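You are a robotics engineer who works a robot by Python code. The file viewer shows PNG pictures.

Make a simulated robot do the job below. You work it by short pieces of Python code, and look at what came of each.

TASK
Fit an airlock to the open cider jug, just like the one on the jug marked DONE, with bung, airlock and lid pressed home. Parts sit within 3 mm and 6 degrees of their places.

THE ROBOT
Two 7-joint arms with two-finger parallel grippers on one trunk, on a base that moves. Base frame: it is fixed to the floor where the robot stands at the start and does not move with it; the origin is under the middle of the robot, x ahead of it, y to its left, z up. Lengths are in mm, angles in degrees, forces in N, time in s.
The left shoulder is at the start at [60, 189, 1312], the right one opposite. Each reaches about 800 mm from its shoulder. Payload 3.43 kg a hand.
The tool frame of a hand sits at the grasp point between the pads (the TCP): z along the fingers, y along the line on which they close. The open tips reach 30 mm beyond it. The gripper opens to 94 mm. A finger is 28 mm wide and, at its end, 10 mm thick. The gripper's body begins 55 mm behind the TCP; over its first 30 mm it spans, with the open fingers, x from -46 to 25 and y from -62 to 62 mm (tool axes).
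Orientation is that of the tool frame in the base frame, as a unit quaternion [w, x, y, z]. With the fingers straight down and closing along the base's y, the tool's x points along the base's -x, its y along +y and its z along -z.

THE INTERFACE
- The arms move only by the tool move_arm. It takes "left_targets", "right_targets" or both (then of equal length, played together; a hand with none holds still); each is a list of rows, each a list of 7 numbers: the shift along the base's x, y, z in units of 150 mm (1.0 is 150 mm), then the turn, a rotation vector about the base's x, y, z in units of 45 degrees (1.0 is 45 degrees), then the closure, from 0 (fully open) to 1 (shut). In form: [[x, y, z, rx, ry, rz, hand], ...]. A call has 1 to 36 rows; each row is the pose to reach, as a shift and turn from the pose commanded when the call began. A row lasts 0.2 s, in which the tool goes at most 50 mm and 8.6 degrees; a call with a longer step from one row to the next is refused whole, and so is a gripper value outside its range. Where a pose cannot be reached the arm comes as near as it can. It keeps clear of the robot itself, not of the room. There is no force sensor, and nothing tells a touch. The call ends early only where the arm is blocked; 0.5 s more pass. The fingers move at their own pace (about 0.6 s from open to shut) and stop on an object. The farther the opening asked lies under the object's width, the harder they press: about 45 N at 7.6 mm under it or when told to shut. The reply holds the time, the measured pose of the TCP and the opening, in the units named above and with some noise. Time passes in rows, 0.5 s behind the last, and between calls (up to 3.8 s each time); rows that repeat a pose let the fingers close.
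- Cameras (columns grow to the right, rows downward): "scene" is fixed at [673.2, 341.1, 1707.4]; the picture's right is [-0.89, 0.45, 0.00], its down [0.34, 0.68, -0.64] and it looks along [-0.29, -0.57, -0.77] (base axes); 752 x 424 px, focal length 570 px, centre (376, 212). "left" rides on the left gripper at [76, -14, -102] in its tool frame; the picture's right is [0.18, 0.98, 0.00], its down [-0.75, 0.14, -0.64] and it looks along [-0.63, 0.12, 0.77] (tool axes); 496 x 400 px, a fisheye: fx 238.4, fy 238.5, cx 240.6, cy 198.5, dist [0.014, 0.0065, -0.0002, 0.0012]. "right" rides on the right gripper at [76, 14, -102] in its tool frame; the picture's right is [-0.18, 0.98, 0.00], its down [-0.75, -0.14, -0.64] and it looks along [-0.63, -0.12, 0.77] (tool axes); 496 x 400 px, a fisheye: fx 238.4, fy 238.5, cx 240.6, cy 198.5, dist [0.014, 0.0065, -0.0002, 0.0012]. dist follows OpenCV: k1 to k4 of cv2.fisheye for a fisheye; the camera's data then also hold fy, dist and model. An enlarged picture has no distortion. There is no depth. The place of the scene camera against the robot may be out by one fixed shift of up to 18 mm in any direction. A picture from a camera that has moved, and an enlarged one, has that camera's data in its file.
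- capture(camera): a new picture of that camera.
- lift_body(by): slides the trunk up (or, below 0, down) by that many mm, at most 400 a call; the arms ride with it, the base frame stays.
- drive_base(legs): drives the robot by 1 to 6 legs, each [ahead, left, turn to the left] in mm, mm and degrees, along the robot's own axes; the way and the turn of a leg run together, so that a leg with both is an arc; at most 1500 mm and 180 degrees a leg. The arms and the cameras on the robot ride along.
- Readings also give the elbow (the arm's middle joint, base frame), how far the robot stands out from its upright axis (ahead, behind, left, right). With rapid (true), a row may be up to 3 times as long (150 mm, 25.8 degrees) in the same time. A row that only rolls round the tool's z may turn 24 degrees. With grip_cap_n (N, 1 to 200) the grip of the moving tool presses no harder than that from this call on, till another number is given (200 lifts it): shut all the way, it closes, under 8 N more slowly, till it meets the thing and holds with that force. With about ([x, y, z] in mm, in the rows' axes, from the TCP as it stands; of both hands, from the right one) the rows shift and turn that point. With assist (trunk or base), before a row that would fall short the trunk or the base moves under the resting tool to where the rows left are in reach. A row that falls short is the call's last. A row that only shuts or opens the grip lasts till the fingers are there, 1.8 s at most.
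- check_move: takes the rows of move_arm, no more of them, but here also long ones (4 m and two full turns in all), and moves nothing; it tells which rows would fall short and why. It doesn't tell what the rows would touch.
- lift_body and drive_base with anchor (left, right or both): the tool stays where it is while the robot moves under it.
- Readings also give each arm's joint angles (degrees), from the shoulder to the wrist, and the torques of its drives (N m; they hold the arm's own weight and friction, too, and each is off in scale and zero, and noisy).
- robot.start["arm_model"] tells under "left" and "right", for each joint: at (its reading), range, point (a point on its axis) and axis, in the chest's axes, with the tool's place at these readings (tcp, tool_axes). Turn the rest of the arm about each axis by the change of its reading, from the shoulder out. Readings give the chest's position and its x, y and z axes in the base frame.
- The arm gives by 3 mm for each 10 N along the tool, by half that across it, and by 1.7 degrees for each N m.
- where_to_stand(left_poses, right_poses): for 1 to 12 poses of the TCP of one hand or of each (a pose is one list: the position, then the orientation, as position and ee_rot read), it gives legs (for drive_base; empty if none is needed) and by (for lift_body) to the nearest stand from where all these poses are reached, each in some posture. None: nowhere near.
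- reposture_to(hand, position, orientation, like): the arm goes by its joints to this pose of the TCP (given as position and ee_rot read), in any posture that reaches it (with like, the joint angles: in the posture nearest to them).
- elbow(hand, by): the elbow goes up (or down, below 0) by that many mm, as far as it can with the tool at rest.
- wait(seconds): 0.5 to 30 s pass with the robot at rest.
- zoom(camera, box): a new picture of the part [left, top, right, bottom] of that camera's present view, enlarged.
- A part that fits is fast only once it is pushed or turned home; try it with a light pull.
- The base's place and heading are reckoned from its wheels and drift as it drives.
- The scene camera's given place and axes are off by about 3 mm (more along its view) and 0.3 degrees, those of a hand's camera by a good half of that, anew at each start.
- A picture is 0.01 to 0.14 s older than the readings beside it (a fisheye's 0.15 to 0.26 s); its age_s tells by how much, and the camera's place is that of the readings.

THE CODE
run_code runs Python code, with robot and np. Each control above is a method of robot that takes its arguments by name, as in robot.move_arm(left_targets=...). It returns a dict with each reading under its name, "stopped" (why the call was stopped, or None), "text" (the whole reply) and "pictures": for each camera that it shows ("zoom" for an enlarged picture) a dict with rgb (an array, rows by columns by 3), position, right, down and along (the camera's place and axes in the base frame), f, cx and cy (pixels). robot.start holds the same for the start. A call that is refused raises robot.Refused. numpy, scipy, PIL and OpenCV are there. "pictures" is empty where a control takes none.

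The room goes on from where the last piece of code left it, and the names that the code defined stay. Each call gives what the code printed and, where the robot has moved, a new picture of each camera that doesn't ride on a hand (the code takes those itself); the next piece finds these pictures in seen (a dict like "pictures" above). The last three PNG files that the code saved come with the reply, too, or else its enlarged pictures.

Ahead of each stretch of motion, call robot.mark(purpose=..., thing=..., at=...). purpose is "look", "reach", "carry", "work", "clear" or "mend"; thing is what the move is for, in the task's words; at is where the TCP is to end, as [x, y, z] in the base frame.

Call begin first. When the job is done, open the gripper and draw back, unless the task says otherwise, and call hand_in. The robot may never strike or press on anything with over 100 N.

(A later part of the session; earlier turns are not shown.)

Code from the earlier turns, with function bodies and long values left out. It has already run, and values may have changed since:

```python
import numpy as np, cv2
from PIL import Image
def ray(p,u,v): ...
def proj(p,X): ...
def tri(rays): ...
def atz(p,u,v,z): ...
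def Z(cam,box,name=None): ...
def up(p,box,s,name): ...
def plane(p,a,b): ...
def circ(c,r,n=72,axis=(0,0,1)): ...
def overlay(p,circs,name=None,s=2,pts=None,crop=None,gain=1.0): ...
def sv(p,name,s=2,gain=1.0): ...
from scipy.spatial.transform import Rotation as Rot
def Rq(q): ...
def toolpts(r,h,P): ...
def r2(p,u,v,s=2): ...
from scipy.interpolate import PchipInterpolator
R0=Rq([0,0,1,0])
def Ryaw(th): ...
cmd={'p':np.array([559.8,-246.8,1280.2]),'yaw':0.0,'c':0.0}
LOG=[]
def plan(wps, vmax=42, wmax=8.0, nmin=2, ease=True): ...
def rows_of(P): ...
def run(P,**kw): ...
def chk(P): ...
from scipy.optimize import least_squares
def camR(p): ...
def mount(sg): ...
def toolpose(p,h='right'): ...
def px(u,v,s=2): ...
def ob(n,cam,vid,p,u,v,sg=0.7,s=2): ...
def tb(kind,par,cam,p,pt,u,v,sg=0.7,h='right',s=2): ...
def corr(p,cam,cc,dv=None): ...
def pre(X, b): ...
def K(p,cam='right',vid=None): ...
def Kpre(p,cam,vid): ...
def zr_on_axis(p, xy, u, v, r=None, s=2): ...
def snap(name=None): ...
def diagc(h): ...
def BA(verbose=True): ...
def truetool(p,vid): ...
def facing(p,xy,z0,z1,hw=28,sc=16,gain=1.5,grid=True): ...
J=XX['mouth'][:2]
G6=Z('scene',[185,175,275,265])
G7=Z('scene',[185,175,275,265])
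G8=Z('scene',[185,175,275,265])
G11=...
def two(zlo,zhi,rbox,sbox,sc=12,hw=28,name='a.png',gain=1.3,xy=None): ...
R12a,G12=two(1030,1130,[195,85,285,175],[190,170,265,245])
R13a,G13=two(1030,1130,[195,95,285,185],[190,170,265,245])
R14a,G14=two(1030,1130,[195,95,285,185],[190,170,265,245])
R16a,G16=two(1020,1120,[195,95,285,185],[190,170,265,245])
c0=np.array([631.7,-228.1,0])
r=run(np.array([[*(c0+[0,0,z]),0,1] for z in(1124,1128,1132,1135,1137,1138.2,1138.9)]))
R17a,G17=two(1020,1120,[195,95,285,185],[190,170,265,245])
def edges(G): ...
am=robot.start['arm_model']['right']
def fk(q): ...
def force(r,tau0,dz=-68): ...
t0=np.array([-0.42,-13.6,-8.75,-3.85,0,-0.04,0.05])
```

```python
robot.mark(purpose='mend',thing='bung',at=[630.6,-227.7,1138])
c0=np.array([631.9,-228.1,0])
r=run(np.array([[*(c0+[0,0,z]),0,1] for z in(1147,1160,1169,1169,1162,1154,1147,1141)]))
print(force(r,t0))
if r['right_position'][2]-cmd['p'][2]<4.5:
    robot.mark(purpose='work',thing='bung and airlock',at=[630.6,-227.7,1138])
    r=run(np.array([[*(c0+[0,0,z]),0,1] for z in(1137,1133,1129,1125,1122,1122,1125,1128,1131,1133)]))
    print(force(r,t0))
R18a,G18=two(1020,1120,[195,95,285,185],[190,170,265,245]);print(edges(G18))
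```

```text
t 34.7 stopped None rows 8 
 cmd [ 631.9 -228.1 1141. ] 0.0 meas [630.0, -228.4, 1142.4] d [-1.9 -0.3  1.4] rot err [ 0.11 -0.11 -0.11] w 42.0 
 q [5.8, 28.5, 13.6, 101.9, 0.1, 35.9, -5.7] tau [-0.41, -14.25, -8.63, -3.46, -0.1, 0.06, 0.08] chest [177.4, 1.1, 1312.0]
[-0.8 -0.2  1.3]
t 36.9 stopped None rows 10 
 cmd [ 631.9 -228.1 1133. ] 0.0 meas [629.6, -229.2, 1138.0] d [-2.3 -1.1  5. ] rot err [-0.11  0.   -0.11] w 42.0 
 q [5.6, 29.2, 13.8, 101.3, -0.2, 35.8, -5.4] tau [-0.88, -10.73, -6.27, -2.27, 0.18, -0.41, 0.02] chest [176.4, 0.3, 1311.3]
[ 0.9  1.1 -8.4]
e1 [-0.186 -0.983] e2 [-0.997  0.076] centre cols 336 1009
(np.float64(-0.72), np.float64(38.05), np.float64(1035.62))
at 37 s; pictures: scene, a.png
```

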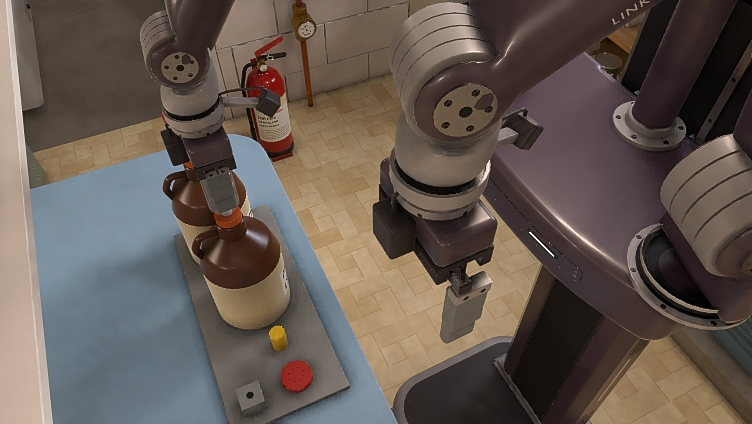

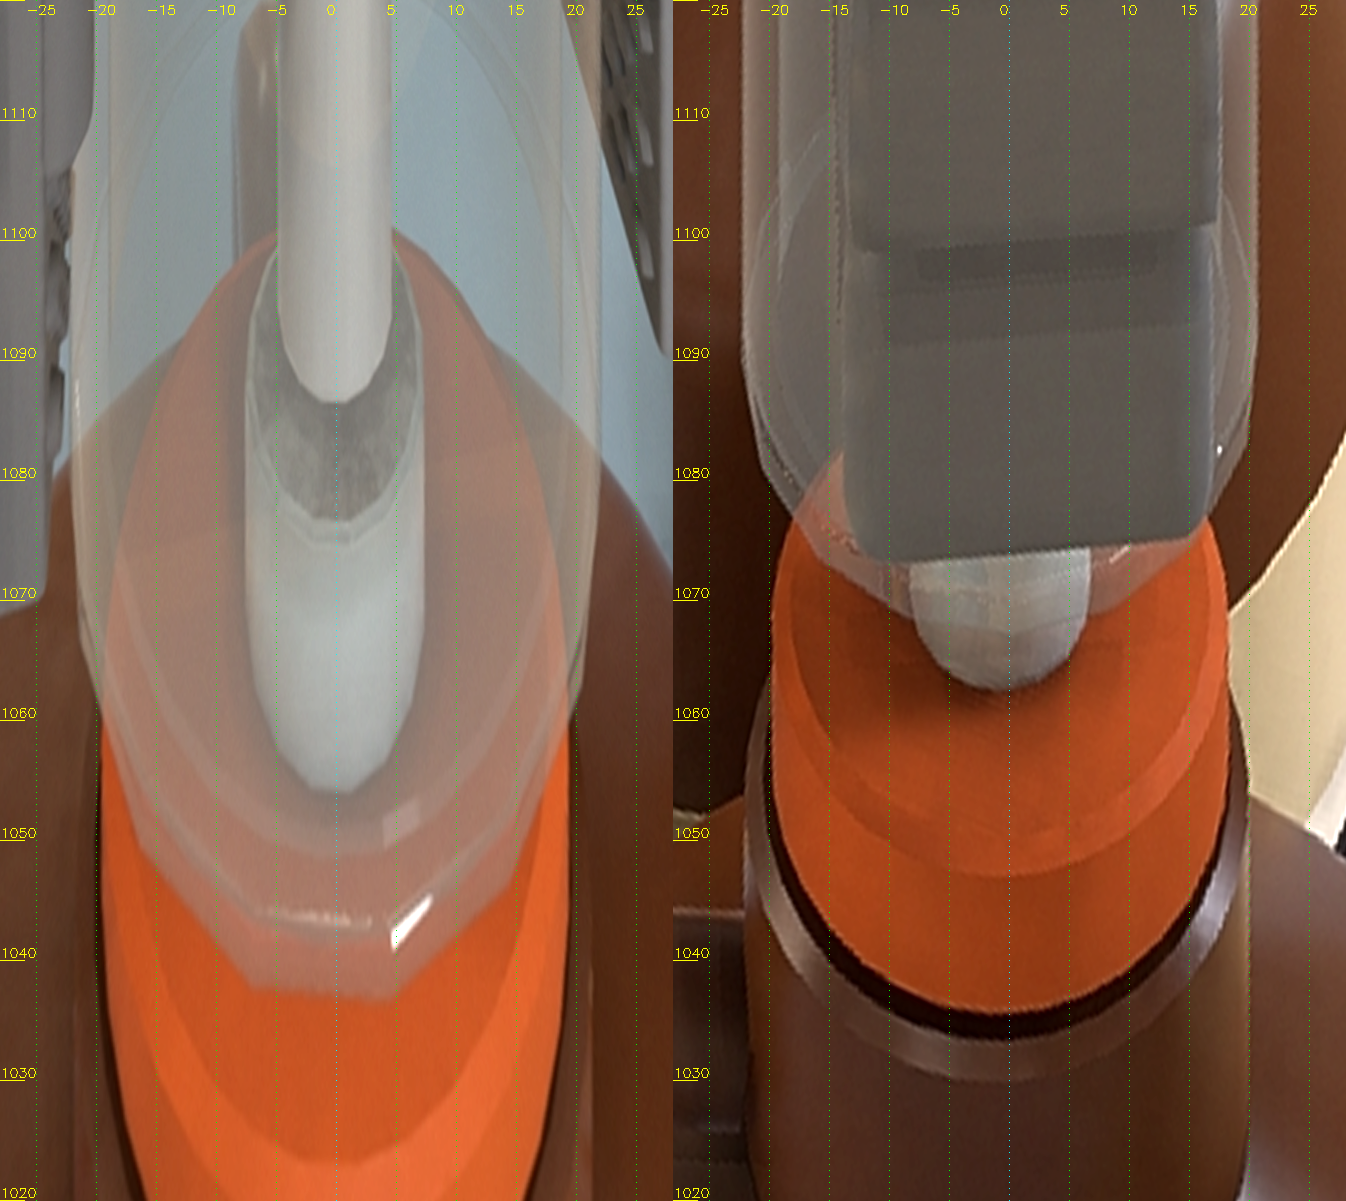

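```python
robot.mark(purpose='work',thing='bung and airlock',at=[630.4,-227.9,1138])
c0=np.array([631.9,-228.3,0])
r=run(np.array([[*(c0+[0,0,z]),0,1] for z in(1135,1136.4,1137.3)]))
print(force(r,t0))
R19a,G19=two(1020,1120,[195,95,285,185],[190,170,265,245]);print(edges(G19))
```

```text
t 37.6 stopped None rows 3 
 cmd [ 631.9 -228.3 1137.3] 0.0 meas [629.8, -229.2, 1138.1] d [-2.1 -0.9  0.8] rot err [ 0.    0.   -0.11] w 42.0 
 q [5.7, 29.0, 13.9, 101.4, -0.1, 35.8, -5.5] tau [-0.33, -14.11, -8.82, -3.46, 0.05, -0.12, 0.02] chest [176.4, 0.1, 1312.7]
[-0.3  0.   0.8]
e1 [-0.185 -0.983] e2 [-0.997  0.076] centre cols 336 1009
(np.float64(-1.01), np.float64(38.09), np.float64(1035.57))
at 38 s; pictures: scene, a.png
```

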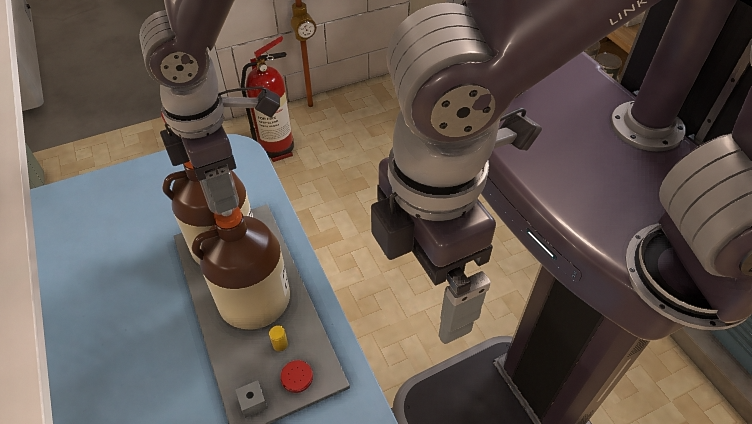

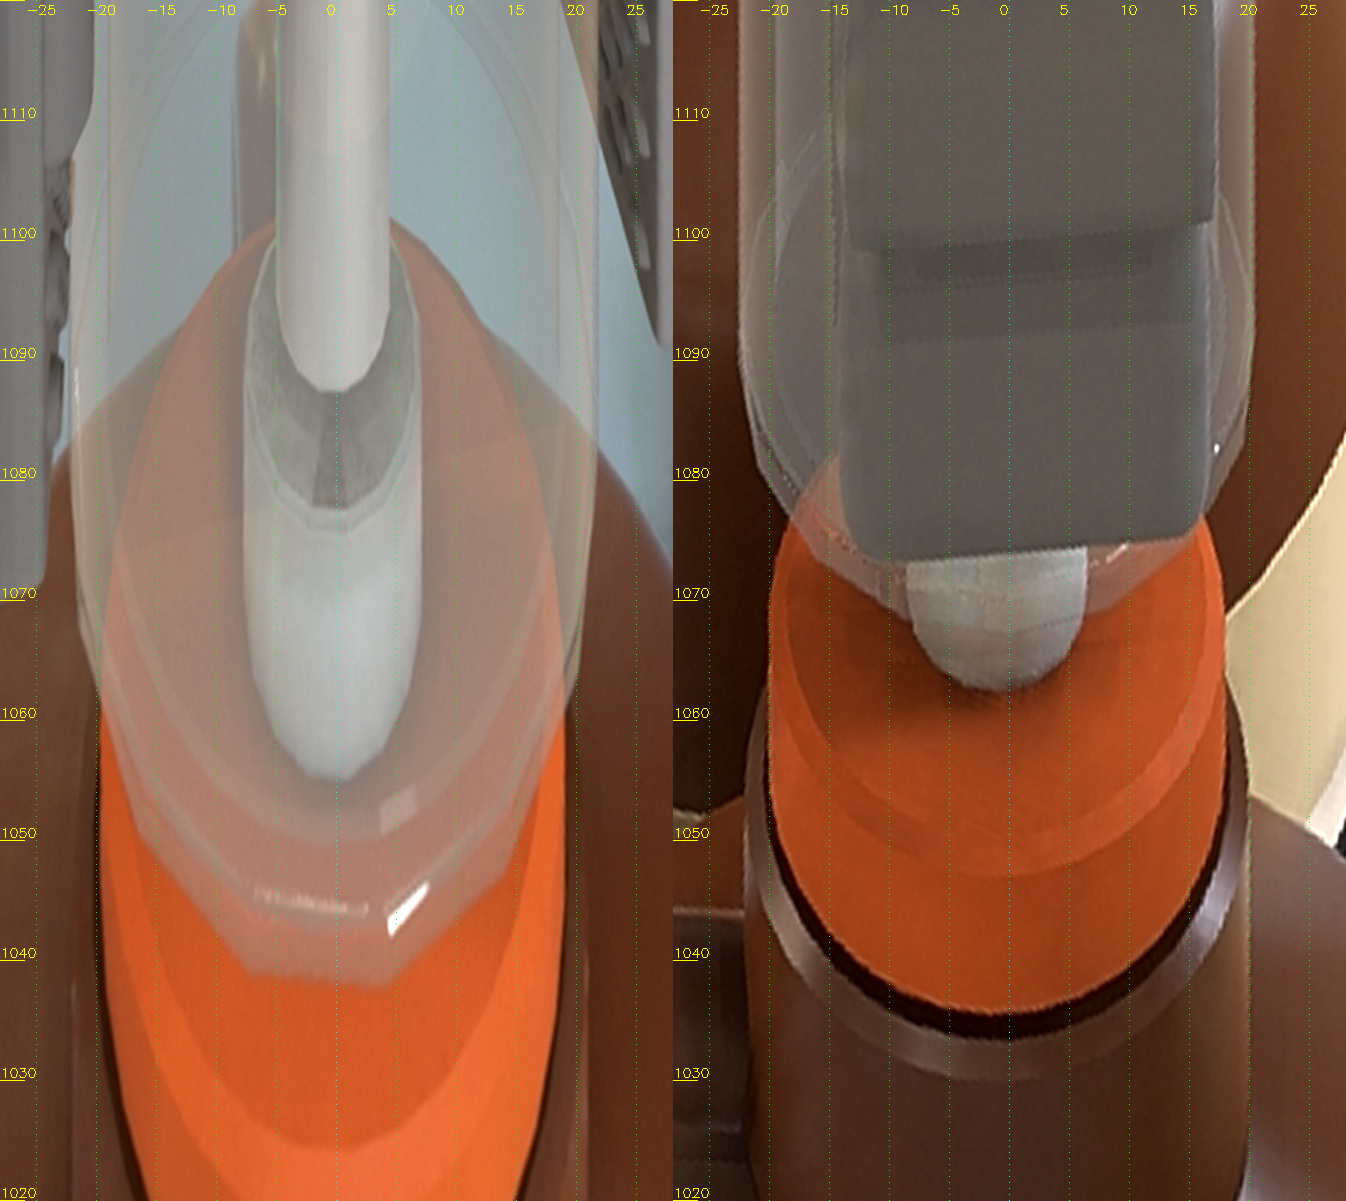

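```python
def edges2(G):
    im,raw,us,zs,e=facing(K(G,'scene'),J,995,1100,sc=12,hw=28,grid=False)
    f=raw.astype(float);o=f[...,0]-f[...,2]*1.0-0.3*f[...,1];lum=f.mean(2)
    def cross(prof,x,lo,hi):
        m=(x>=lo)&(x<=hi);g=np.abs(np.gradient(prof))[m];g=np.maximum(g-0.3*g.max(),0)**2;return (g*x[m]).sum()/g.sum()
    pr=o[(zs>1057)&(zs<1064)].mean(0);l,rr=cross(pr,us,-22,-18.5),cross(pr,us,16.5,19.6)
    pn=lum[(zs>1025)&(zs<1045)].mean(0);nr=cross(pn,us,19.3,22)
    pc=lum[:,np.abs(us+1)<4].mean(1)
    return 'bung x %.2f  neck right %.2f  neck foot z %.2f  bung low z %.2f'%((l+rr)/2,nr,cross(pc,zs,1000,1006),cross(o[:,np.abs(us+1)<2.5].mean(1),zs,1034.2,1040))
for n,G in (('6',G6),('7',G7),('8',G8),('11',G11),('12',G12),('13',G13),('14',G14),('16',G16),('17',G17),('18',G18),('19',G19)):print(n,edges2(G))
G19b=Z('scene',[190,170,265,245]);print(edges2(G19b))
```

```text
6 bung x -1.01  neck right 20.01  neck foot z 1003.61  bung low z 1036.49
7 bung x -0.94  neck right 19.98  neck foot z 1003.49  bung low z 1037.86
8 bung x -0.84  neck right 20.06  neck foot z 1003.74  bung low z 1037.40
code39:6: RuntimeWarning: invalid value encountered in scalar divide
  m=(x>=lo)&(x<=hi);g=np.abs(np.gradient(prof))[m];g=np.maximum(g-0.3*g.max(),0)**2;return (g*x[m]).sum()/g.sum()
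11 bung x -0.88  neck right 20.01  neck foot z nan  bung low z 1035.55
12 bung x -0.90  neck right 20.06  neck foot z 1003.75  bung low z 1035.49
13 bung x -0.88  neck right 20.07  neck foot z 1003.77  bung low z 1035.49
14 bung x -1.45  neck right 20.01  neck foot z 1003.73  bung low z 1038.16
16 bung x -0.84  neck right 20.07  neck foot z 1003.61  bung low z 1035.23
17 bung x -0.55  neck right 20.02  neck foot z 1003.71  bung low z 1038.29
18 bung x -0.72  neck right 19.96  neck foot z 1003.60  bung low z 1035.62
19 bung x -1.01  neck right 19.98  neck foot z 1003.63  bung low z 1035.57
bung x -1.00  neck right 19.98  neck foot z 1003.66  bung low z 1035.58
at 38 s; pictures: 129_zoom.png
```

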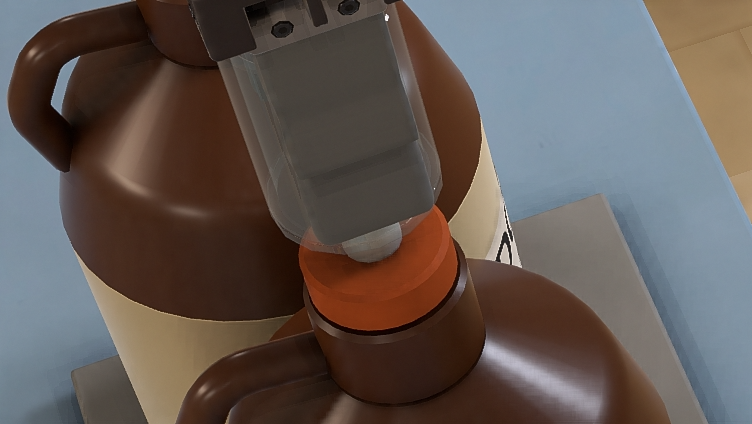

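```python
r=run(np.array([[*(c0+[0,0,z]),0,1] for z in(1138.1,1138.7)]))
print(force(r,t0))
R20a,G20=two(1020,1120,[195,95,285,185],[190,170,265,245]);print(edges2(G20))
```

```text
t 38.2 stopped None rows 2 
 cmd [ 631.9 -228.3 1138.7] 0.0 meas [630.1, -229.6, 1139.1] d [-1.8 -1.3  0.4] rot err [ 0.11 -0.11 -0.11] w 42.0 
 q [5.7, 28.6, 13.9, 101.8, 0.1, 35.6, -5.7] tau [-0.89, -13.31, -8.92, -3.76, -0.09, 0.05, 0.06] chest [176.9, 0.1, 1312.8]
[-0.1  0.5 -0.1]
e1 [-0.183 -0.983] e2 [-0.997  0.076] centre cols 336 1009
bung x -0.52  neck right 20.00  neck foot z 1003.68  bung low z 1037.15
at 38 s; pictures: scene, a.png
```

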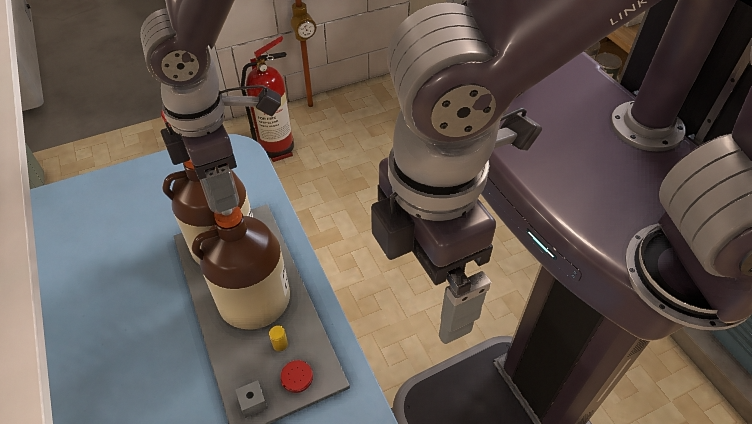

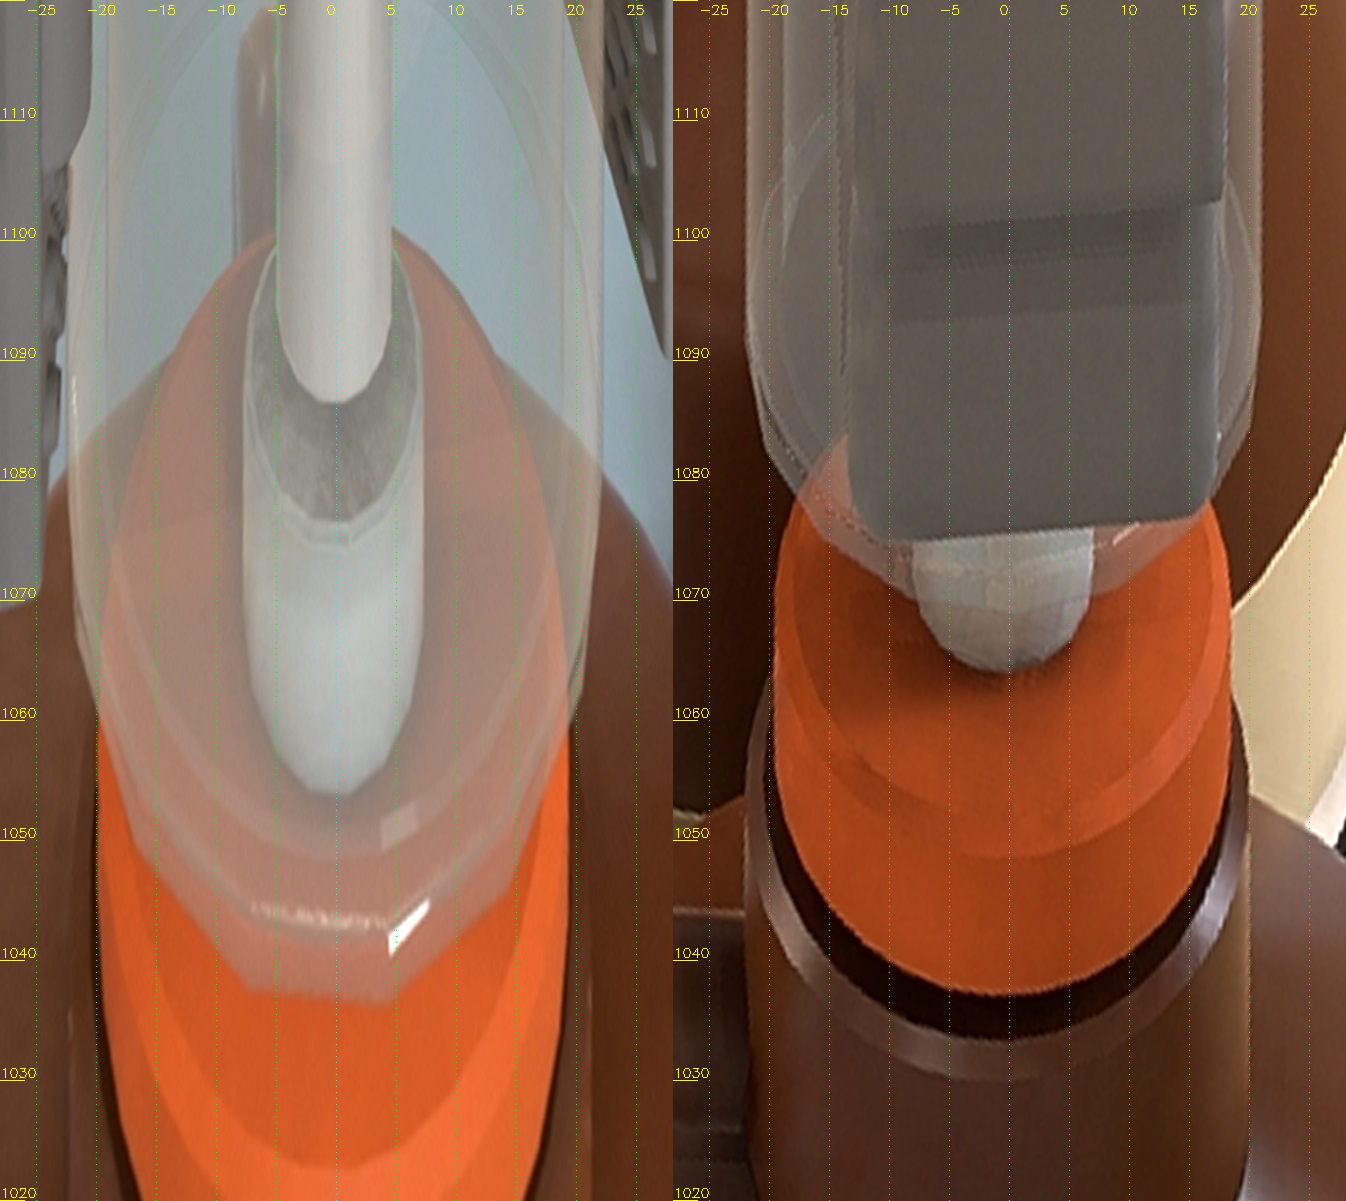

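```python
def Rtilt(yaw,tilt): return Rot.from_euler('z',yaw,degrees=True).as_matrix()@Rot.from_euler('y',-tilt,degrees=True).as_matrix()@R0
def fkfull(q,h):
    m=robot.start['arm_model'][h]
    pts=np.array(m['point'],float);ax=np.array(m['axis'],float);tcp=np.array(m['tcp'],float);Rt=np.array(m['tool_axes'],float).T
    for i in range(7):
        R=Rot.from_rotvec(ax[i]/np.linalg.norm(ax[i])*np.radians(q[i]-m['at'][i])).as_matrix();p0=pts[i].copy()
        pts[i+1:]=(pts[i+1:]-p0)@R.T+p0;ax[i+1:]=ax[i+1:]@R.T;tcp=R@(tcp-p0)+p0;Rt=R@Rt
    return pts,ax,tcp,Rt
def ik(h,p,R,q0):
    m=robot.start['arm_model'][h];lo,hi=np.array(m['range']).T;ch=np.array(r['chest position'])
    def f(q):
        _,_,t,Rt=fkfull(q,h);return np.r_[t+ch-p,5*Rot.from_matrix(Rt@R.T).as_rotvec(degrees=True),0.002*(q-q0)]
    s=least_squares(f,np.clip(q0,lo+3,hi-3),bounds=(lo+2,hi-2));return s.x.round(0),round(np.linalg.norm(s.fun[:6]),1),(fkfull(s.x,h)[0]+ch).round(0)
for h,yaw,tilt in (('right',-6,90),('right',-6,80),('left',-47,90)):
    q,e,pts=ik(h,np.array([630.5,-228,1072]),Rtilt(yaw,tilt),np.array(r[h+'_joint angles'])+[0,20,40,0,0,-100,0]);print(h,yaw,tilt,q,e,pts[3],pts[5])
    rv=Rot.from_matrix(Rtilt(yaw,tilt)@R0.T).as_rotvec(degrees=True)/45
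    d=(np.array([630.5,-228,1072])-np.array(r[h+'_position']))/150
    print(robot.check_move(**{h+'_targets':[[*map(float,d),*map(float,rv),0.3]]})['text'])
print(r['left_position'],r['left_ee_rot'],r['left_joint angles'])
```

```text
right -6 90 [   5.   47.   62.   91.    1. -111.    0.] 0.0 [ 489. -212. 1337.] [ 427. -207. 1072.]
right hand would fall short: row 1 (row 1: joint 2, 5 at its end (1 is at the shoulder); short by 39.0 mm and 52.0 degrees; another posture of the arm reaches the last pose; with assist the robot looks for a place from which the rows are in reach)
right -6 80 [  5.  40.  60. 100.   1. -99.   0.] 0.0 [ 487. -212. 1374.] [ 430. -207. 1108.]
right hand would fall short: row 1 (row 1: joint 2 at its end (1 is at the shoulder); short by 41.0 mm and 48.0 degrees; another posture of the arm reaches the last pose; with assist the robot looks for a place from which the rows are in reach)
left -47 90 [-46.  62.  35.  74.  -1. -81.   0.] 0.0 [ 438.  -23. 1334.] [ 491.  -78. 1072.]
left hand would fall short: row 1 (row 1: joint 2 at its end (1 is at the shoulder); short by 251.0 mm and 60.0 degrees; another posture of the arm reaches the last pose; with assist the robot looks for a place from which the rows are in reach)
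[509.1, 106.1, 1285.1] [0.0, 0.001, 1.0, 0.0] [-16.8, 0.0, 4.8, 122.2, 0.0, 53.1, 16.8]
at 38 s; pictures: scene
```

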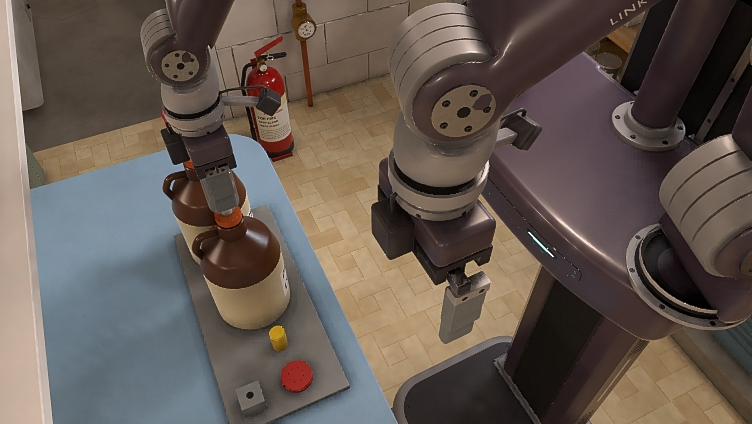

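```python
cmdL={'p':np.array([509.6,106.6,1284.6]),'R':R0.copy(),'c':0.0}
def rowsL(poses):
    return [[*map(float,(p-cmdL['p'])/150),*map(float,Rot.from_matrix(R@cmdL['R'].T).as_rotvec(degrees=True)/45),float(c)] for p,R,c in poses]
def runL(poses,Pr=None,**kw):
    a={'left_targets':rowsL(poses)}
    if Pr is not None:a['right_targets']=[[float(x) for x in r_] for r_ in rows_of(Pr)]
    r=robot.move_arm(**a,**kw)
    cmdL['p'],cmdL['R'],cmdL['c']=np.array(poses[-1][0],float),poses[-1][1],poses[-1][2]
    if Pr is not None: cmd['p']=np.array(Pr[-1][:3],float);cmd['yaw']=float(Pr[-1][3]);cmd['c']=float(Pr[-1][4])
    e=Rot.from_matrix(Rq(r['left_ee_rot'])@cmdL['R'].T).as_rotvec(degrees=True)
    print('t',r['time_s'],'stopped',r['stopped'],'L cmd',cmdL['p'].round(1),'meas',r['left_position'],'d',(np.array(r['left_position'])-cmdL['p']).round(1),'rot',e.round(2),'w',r['left_gripper_width'],'\n q',r['left_joint angles'],'tau',r['left_joint torques'],'chest',r['chest position'],'\n R meas',r['right_position'],r['right_gripper_width'])
    if r['stopped']:print(r['text'])
    return r
def easet(n,a=0.15):
    t=np.arange(1,n+1)/n
    return np.where(t<a,t**2/(2*a),np.where(t>1-a,1-a-(1-t)**2/(2*a),t-a/2))/(1-a)
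def swing(p0,Ra,q0,p1,Rb,q1,c0_,c1_,n):
    ch=np.array(r['chest position']);out=[]
    _,_,ta,Ma=fkfull(q0,'left');_,_,tb_,Mb=fkfull(q1,'left')
    ea=Rot.from_matrix(Ra@Ma.T).as_rotvec();eb=Rot.from_matrix(Rb@Mb.T).as_rotvec()
    for t in easet(n):
        _,_,tc,M=fkfull(q0+(q1-q0)*t,'left')
        out.append((tc+(1-t)*(p0-ta)+t*(p1-tb_),Rot.from_rotvec((1-t)*ea+t*eb).as_matrix()@M,c0_+(c1_-c0_)*t))
    return out
def steps(poses,p0,Ra):
    ps=[p0]+[p for p,_,_ in poses];Rs=[Ra]+[R for _,R,_ in poses]
    return max(np.linalg.norm(b-a) for a,b in zip(ps,ps[1:])),max(np.degrees(Rot.from_matrix(b@a.T).magnitude()) for a,b in zip(Rs,Rs[1:]))
YL=-46.7;RL=Rtilt(YL,90);uL=RL[:,2]
BX=np.array([630.6,-227.9,1073.0])
pre_=BX-62*uL
qL0=np.array(r['left_joint angles'],float)
qL1,e,_=ik('left',pre_,RL,np.array([-46,60,35,80,0,-85,0.]));print(qL1,e)
PLs=swing(cmdL['p'],cmdL['R'],qL0,pre_,RL,qL1,0,0.33,15)
print(steps(PLs,cmdL['p'],cmdL['R']))
for p,R,c_ in PLs:print(p.round(0),'tip',(p+30*R[:,2]).round(0),'cam',(p+R@[76,-14,-102]).round(0))
print(robot.check_move(left_targets=rowsL(PLs+[(BX-30*uL,RL,.33),(BX,RL,.33),(BX-[0,0,10],RL,.33)]))['text'])
```

```text
[-46.  57.  40.  86.  -0. -93.   0.] 0.0
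(np.float64(50.18089612310201), np.float64(7.936089681316978))
[ 519.  101. 1279.] tip [ 519.  101. 1249.] cam [ 440.   89. 1379.]
[ 545.   84. 1263.] tip [ 548.   83. 1234.] cam [ 458.   77. 1357.]
[ 580.   56. 1240.] tip [ 586.   53. 1211.] cam [ 483.   59. 1324.]
[ 610.   26. 1218.] tip [ 620.   22. 1190.] cam [ 505.   39. 1289.]
[ 636.   -4. 1197.] tip [ 648.  -10. 1170.] cam [ 523.   18. 1254.]
[ 655.  -35. 1176.] tip [ 670.  -43. 1152.] cam [ 538.   -4. 1220.]
[ 667.  -65. 1158.] tip [ 685.  -75. 1135.] cam [ 549.  -25. 1186.]
[ 674.  -93. 1140.] tip [ 693. -105. 1120.] cam [ 556.  -45. 1153.]
[ 674. -119. 1124.] tip [ 694. -133. 1107.] cam [ 558.  -65. 1121.]
[ 667. -141. 1110.] tip [ 688. -158. 1096.] cam [ 556.  -82. 1091.]
[ 654. -160. 1098.] tip [ 676. -178. 1088.] cam [ 549.  -96. 1063.]
[ 636. -173. 1087.] tip [ 658. -193. 1081.] cam [ 538. -107. 1038.]
[ 613. -181. 1079.] tip [ 634. -202. 1076.] cam [ 524. -115. 1015.]
[ 595. -183. 1074.] tip [ 615. -204. 1074.] cam [ 512. -118. 1001.]
[ 588. -183. 1073.] tip [ 609. -205. 1073.] cam [ 508. -118.  997.]
every row is in reach
at 38 s; pictures: scene
```

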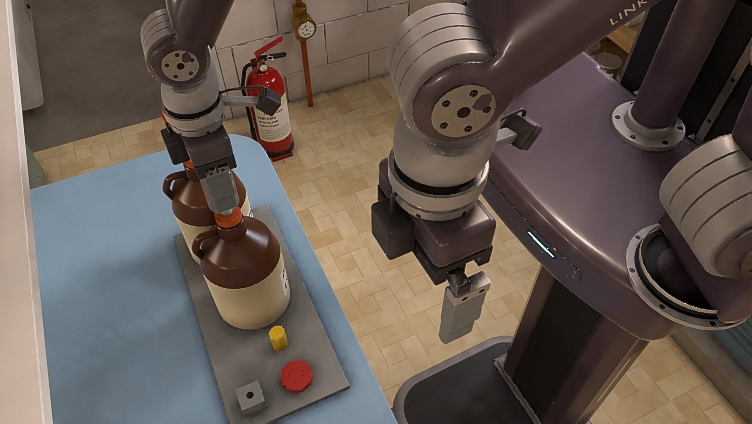

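```python
SH=np.array([236.5,188.6])
def poseL(p,tilt,roll):
    azm=np.degrees(np.arctan2(p[1]-SH[1],p[0]-SH[0]))
    return Rtilt(azm,tilt)@Rot.from_euler('z',roll,degrees=True).as_matrix()
az0=np.degrees(np.arctan2(cmdL['p'][1]-SH[1],cmdL['p'][0]-SH[0]))
RL=poseL(BX,90,0);uL=RL[:,2];pre_=BX-62*uL
WL=np.array([[*cmdL['p'],0,az0,0],[575,-15,1180,35,az0*.5,.15],[572,-115,1098,72,0,.28],[*(BX-92*uL),88,0,.33],[*pre_,90,0,.33]])
print(Rot.from_matrix(poseL(cmdL['p'],0,az0)@R0.T).as_rotvec(degrees=True))
def pathL(W,n):
    d=np.maximum(np.linalg.norm(np.diff(W[:,:3],axis=0),axis=1)/40,np.abs(np.diff(W[:,3]))/7);s=np.r_[0,np.cumsum(d)]
    return [(w[:3],poseL(w[:3],w[3],w[4]),w[5]) for w in PchipInterpolator(s,W,axis=0)(easet(n,.1)*s[-1])]
PLs=pathL(WL,16);print(steps(PLs,cmdL['p'],cmdL['R']))
for p,R,c_ in PLs:
    hw=47*(1-c_);pts=np.array([p+R@[x,y,z] for x in(-14,14) for y in(-hw-12,-hw,hw,hw+12) for z in(30,0,-30)])
    print(p.round(0),'nearest finger to jug axis',np.linalg.norm(pts[:,:2]-BX[:2],axis=1).min().round(0),'low',pts[:,2].min().round(0),'cam r',np.linalg.norm((p+R@[76,-14,-102])[:2]-BX[:2]).round(0))
print(robot.check_move(left_targets=rowsL(PLs+[(BX-30*uL,RL,.33),(BX,RL,.33),(BX-[0,0,10],RL,.33)]))['text'])
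```

```text
[0. 0. 0.]
(np.float64(35.137729250939636), np.float64(7.766735480399417))
[ 515.   99. 1278.] nearest finger to jug axis 286.0 low 1247.0 cam r 371.0
[ 531.   77. 1259.] nearest finger to jug axis 261.0 low 1225.0 cam r 358.0
[ 547.   54. 1239.] nearest finger to jug axis 233.0 low 1203.0 cam r 342.0
[ 561.   31. 1219.] nearest finger to jug axis 208.0 low 1182.0 cam r 328.0
[ 571.   10. 1201.] nearest finger to jug axis 185.0 low 1163.0 cam r 316.0
[ 575.  -11. 1183.] nearest finger to jug axis 165.0 low 1146.0 cam r 306.0
[ 575.  -30. 1167.] nearest finger to jug axis 148.0 low 1131.0 cam r 298.0
[ 575.  -48. 1151.] nearest finger to jug axis 133.0 low 1117.0 cam r 290.0
[ 574.  -65. 1136.] nearest finger to jug axis 119.0 low 1105.0 cam r 281.0
[ 574.  -82. 1122.] nearest finger to jug axis 107.0 low 1094.0 cam r 269.0
[ 573.  -99. 1109.] nearest finger to jug axis 96.0 low 1084.0 cam r 256.0
[ 572. -116. 1097.] nearest finger to jug axis 86.0 low 1075.0 cam r 240.0
[ 570. -134. 1084.] nearest finger to jug axis 77.0 low 1065.0 cam r 223.0
[ 568. -153. 1074.] nearest finger to jug axis 71.0 low 1058.0 cam r 205.0
[ 577. -174. 1073.] nearest finger to jug axis 54.0 low 1059.0 cam r 179.0
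[ 588. -183. 1073.] nearest finger to jug axis 45.0 low 1059.0 cam r 165.0
every row is in reach
at 38 s; pictures: scene
```

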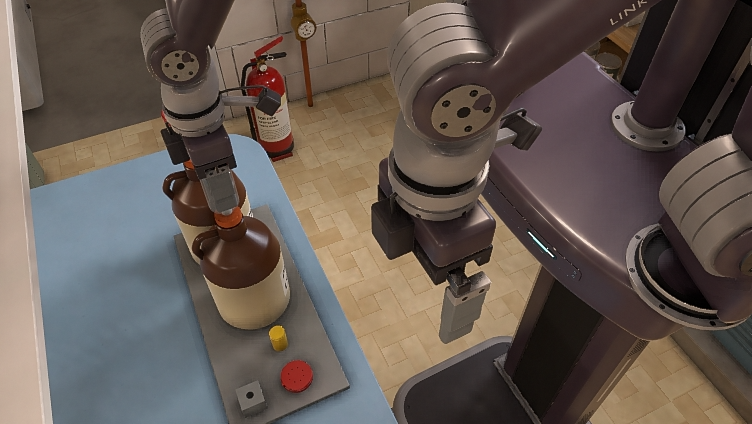

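```python
robot.mark(purpose='mend',thing='bung',at=[630.4,-228,1138])
r=run(np.array([[631.9,-228.2,1136.3,0,1],[631.9,-228.2,1136.3,0,0.35]]))
robot.mark(purpose='mend',thing='bung',at=[float(x) for x in pre_])
zs_=[1146,1168,1192,1212,1223,1225]+[1225]*10
Pr=np.array([[631.9,-228.2,z,0,0.35] for z in zs_])
r=runL(PLs,Pr);rL0=r
PL2=robot.capture(camera='left')['pictures']['left'];sv(PL2,'a.png')
G21=Z('scene',[170,130,300,260]);sv(G21,'b.png',2,1.4)
print(toolpose(PL2,'left')[0])
```

```text
t 38.9 stopped None rows 2 
 cmd [ 631.9 -228.2 1136.3] 0.0 meas [630.3, -228.8, 1136.2] d [-1.6 -0.6 -0.1] rot err [ 0.11  0.   -0.11] w 61.3 
 q [5.7, 29.0, 13.9, 101.5, 0.0, 35.7, -5.6] tau [-0.49, -14.0, -8.55, -3.1, 0.03, -0.11, 0.04] chest [176.9, 0.0, 1312.9]
t 43.1 stopped None L cmd [ 588.  -182.9 1073. ] meas [585.8, -185.5, 1074.4] d [-2.2 -2.6  1.4] rot [ 0.28  0.23 -0.09] w 63.0 
 q [-47.0, 54.9, 43.4, 84.0, 0.6, -92.2, 0.0] tau [0.04, -13.95, -6.82, -1.81, -0.04, -1.19, 0.05] chest [176.4, -0.2, 1312.7] 
 R meas [628.2, -229.0, 1224.0] 61.3
[ 584.8239799  -183.62752429 1074.37177973]
at 43 s; pictures: scene, a.png, b.png
```

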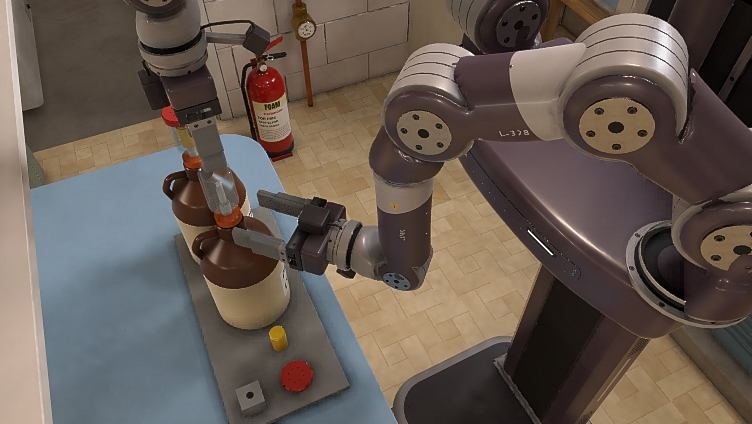

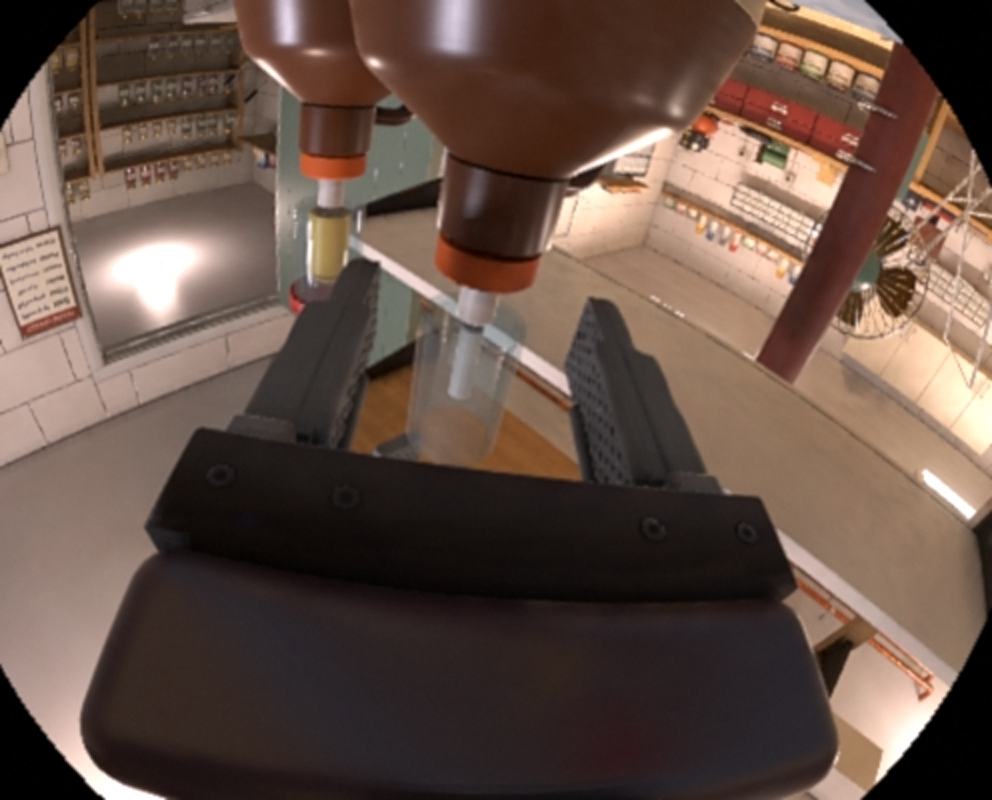

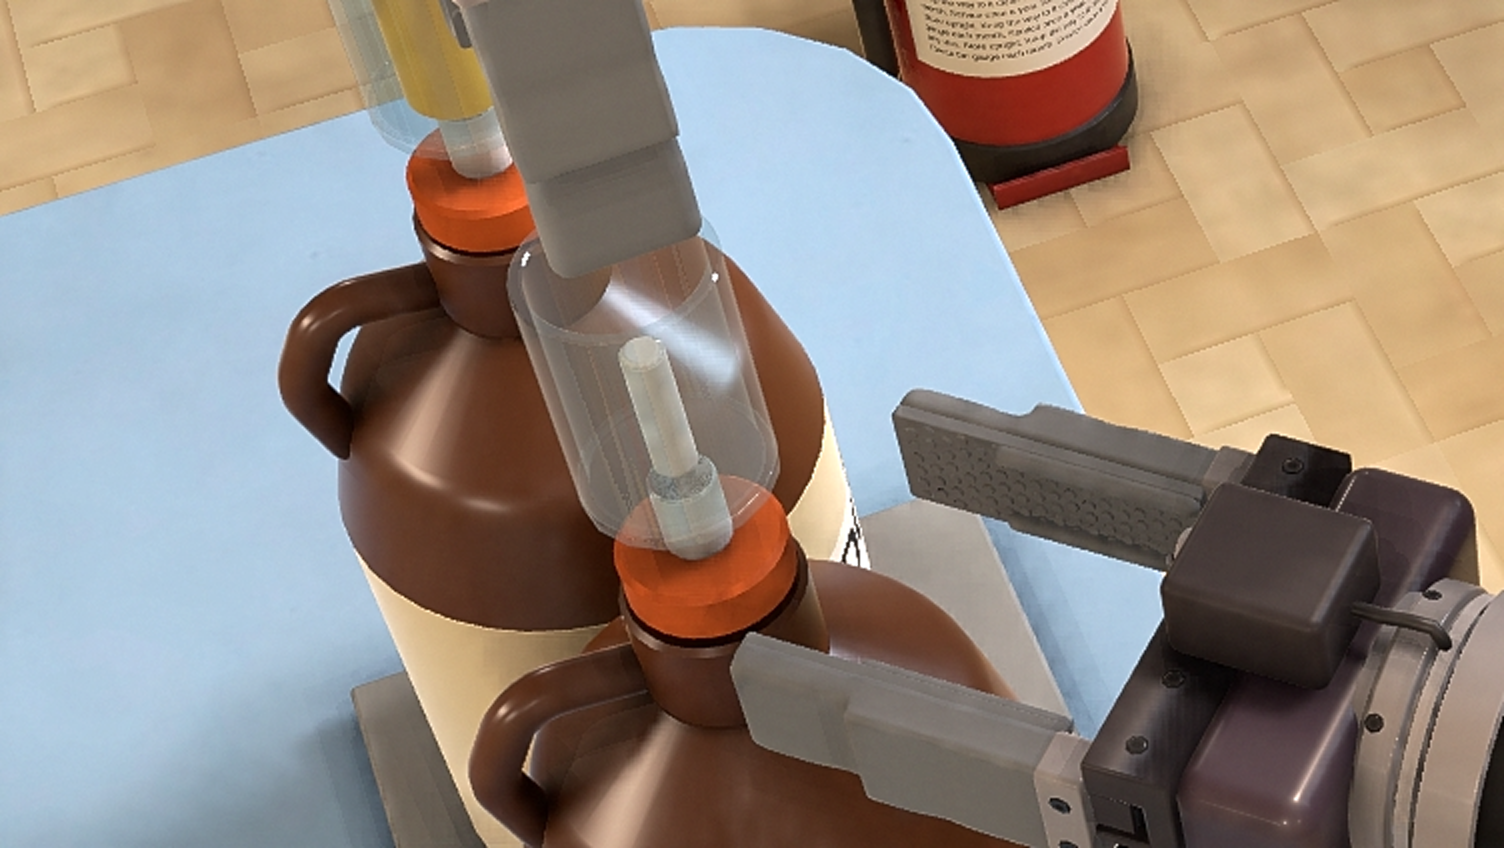

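```python
L2a=Z('left',[160,60,330,230])
im,*a1=facing(K(L2a,'left'),J,1015,1125,sc=10,hw=55,gain=1.6);Image.fromarray(im).save('a.png');print(a1[-1])
T,Rt=toolpose(PL2,'left')
tips=np.array([T+Rt@[x,y,29.6] for x in(-13.8,13.8) for y in(-32.1,32.1)])
scr=np.array([T+Rt@[sx*24.9,y,-64.4] for y in(-39.3,-21.4,21.4,39.3) for sx in(-1,1)])
overlay(K(G21,'scene'),[((*J,1069.5),17.5)],'b.png',2,np.vstack([tips,scr]),gain=1.4)
overlay(K(PL2,'left'),[],'c.png',3,np.vstack([tips,scr[1::2]]),gain=2,crop=(70,100,410,300))
print(Rt.T@(BX-T))
```

```text
[-0.65789441 -0.75311018]
[ 1.10334146  2.62448538 63.63389518]
at 43 s; pictures: a.png, b.png, c.png
```

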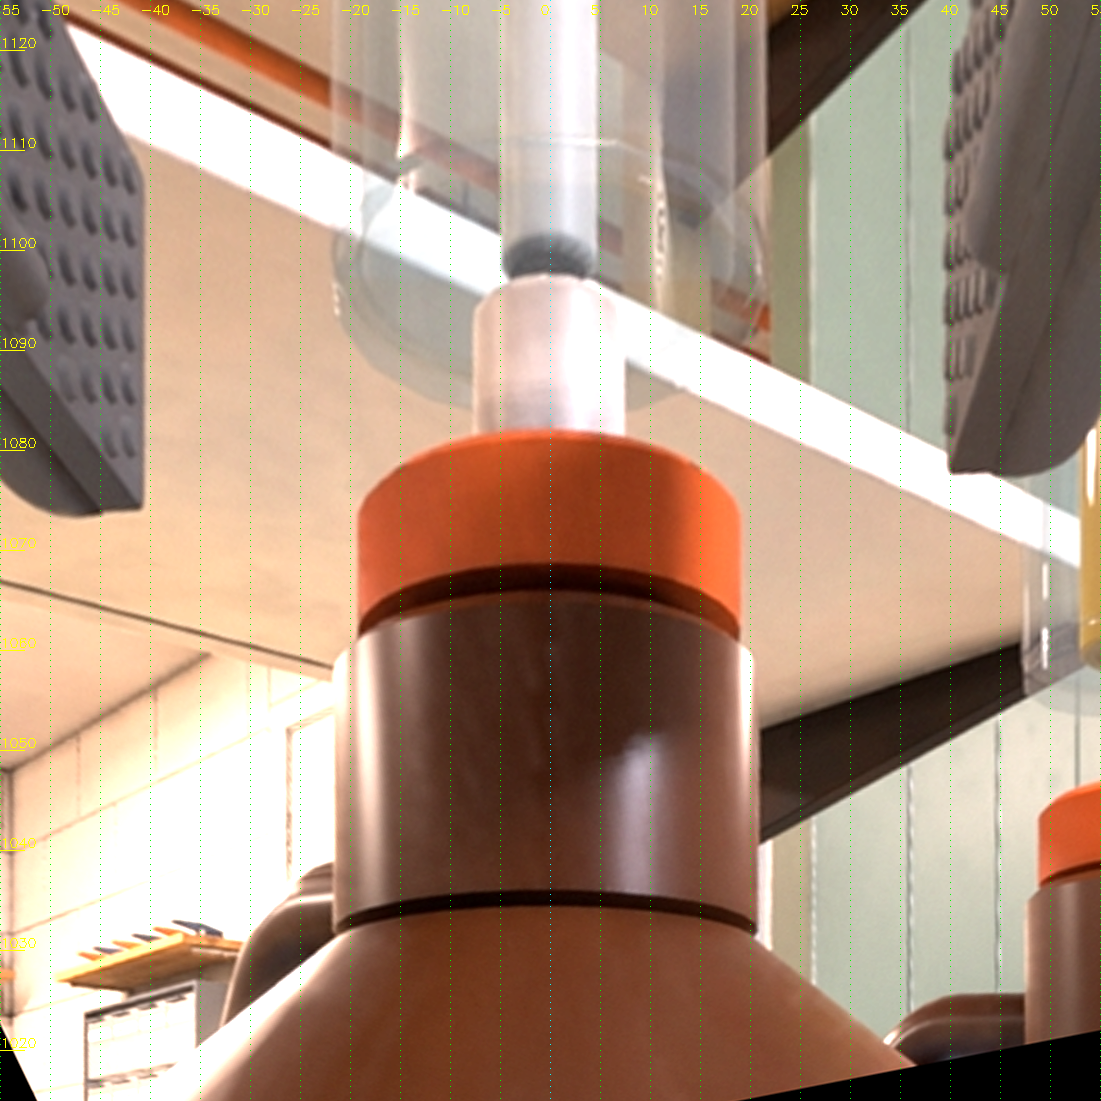

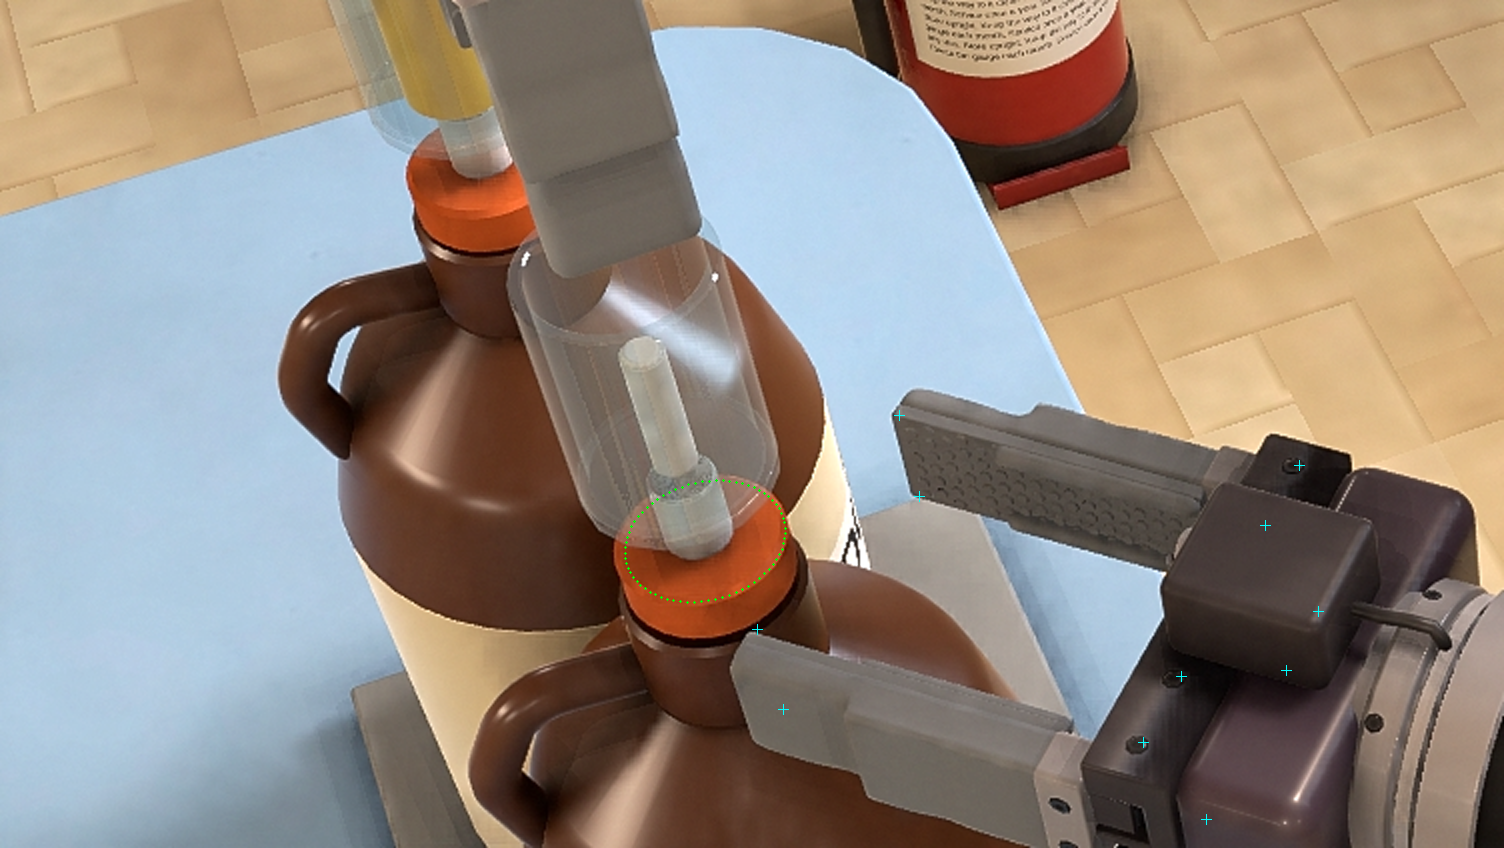

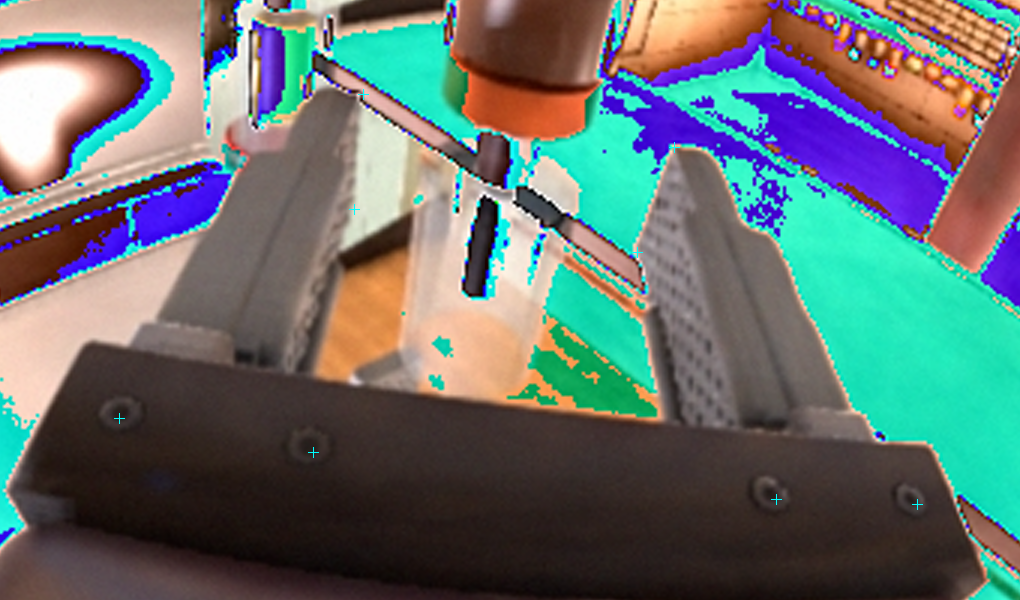

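```python
robot.mark(purpose='mend',thing='bung',at=[630.6,-227.9,1073])
yL=RL[:,1];p0=cmdL['p'].copy();p1=p0+62*uL+2.0*yL
r=runL([(p0+(p1-p0)*t,RL,c_) for t,c_ in((.25,.35),(.62,.4),(.9,.43),(1,.43))]);rL1=r
PL3=robot.capture(camera='left')['pictures']['left']
L3a=Z('left',[150,80,340,270]);sv(L3a,'b.png',2,1.6)
im,*a1=facing(K(L3a,'left'),J,1025,1130,sc=10,hw=55,gain=1.6);Image.fromarray(im).save('a.png')
T,Rt=toolpose(PL3,'left');print(T,Rt.T@(BX-T))
G22=Z('scene',[180,160,290,270]);sv(G22,'c.png',2,1.4)
```

```text
t 44.7 stopped None L cmd [ 632.1 -226.5 1073. ] meas [630.7, -227.4, 1073.5] d [-1.4 -0.9  0.5] rot [ 0.07 -0.03  0.2 ] w 53.9 
 q [-46.7, 60.9, 36.2, 74.0, 0.3, -81.1, -0.1] tau [-0.34, -15.65, -7.93, -2.9, 0.05, -1.22, 0.03] chest [176.4, -0.2, 1312.7] 
 R meas [628.1, -229.0, 1224.0] 61.3
[ 628.08755872 -228.6443213  1074.29435131] [1.29592757 2.33159896 1.19412676]
at 45 s; pictures: scene, b.png, a.png, c.png
```

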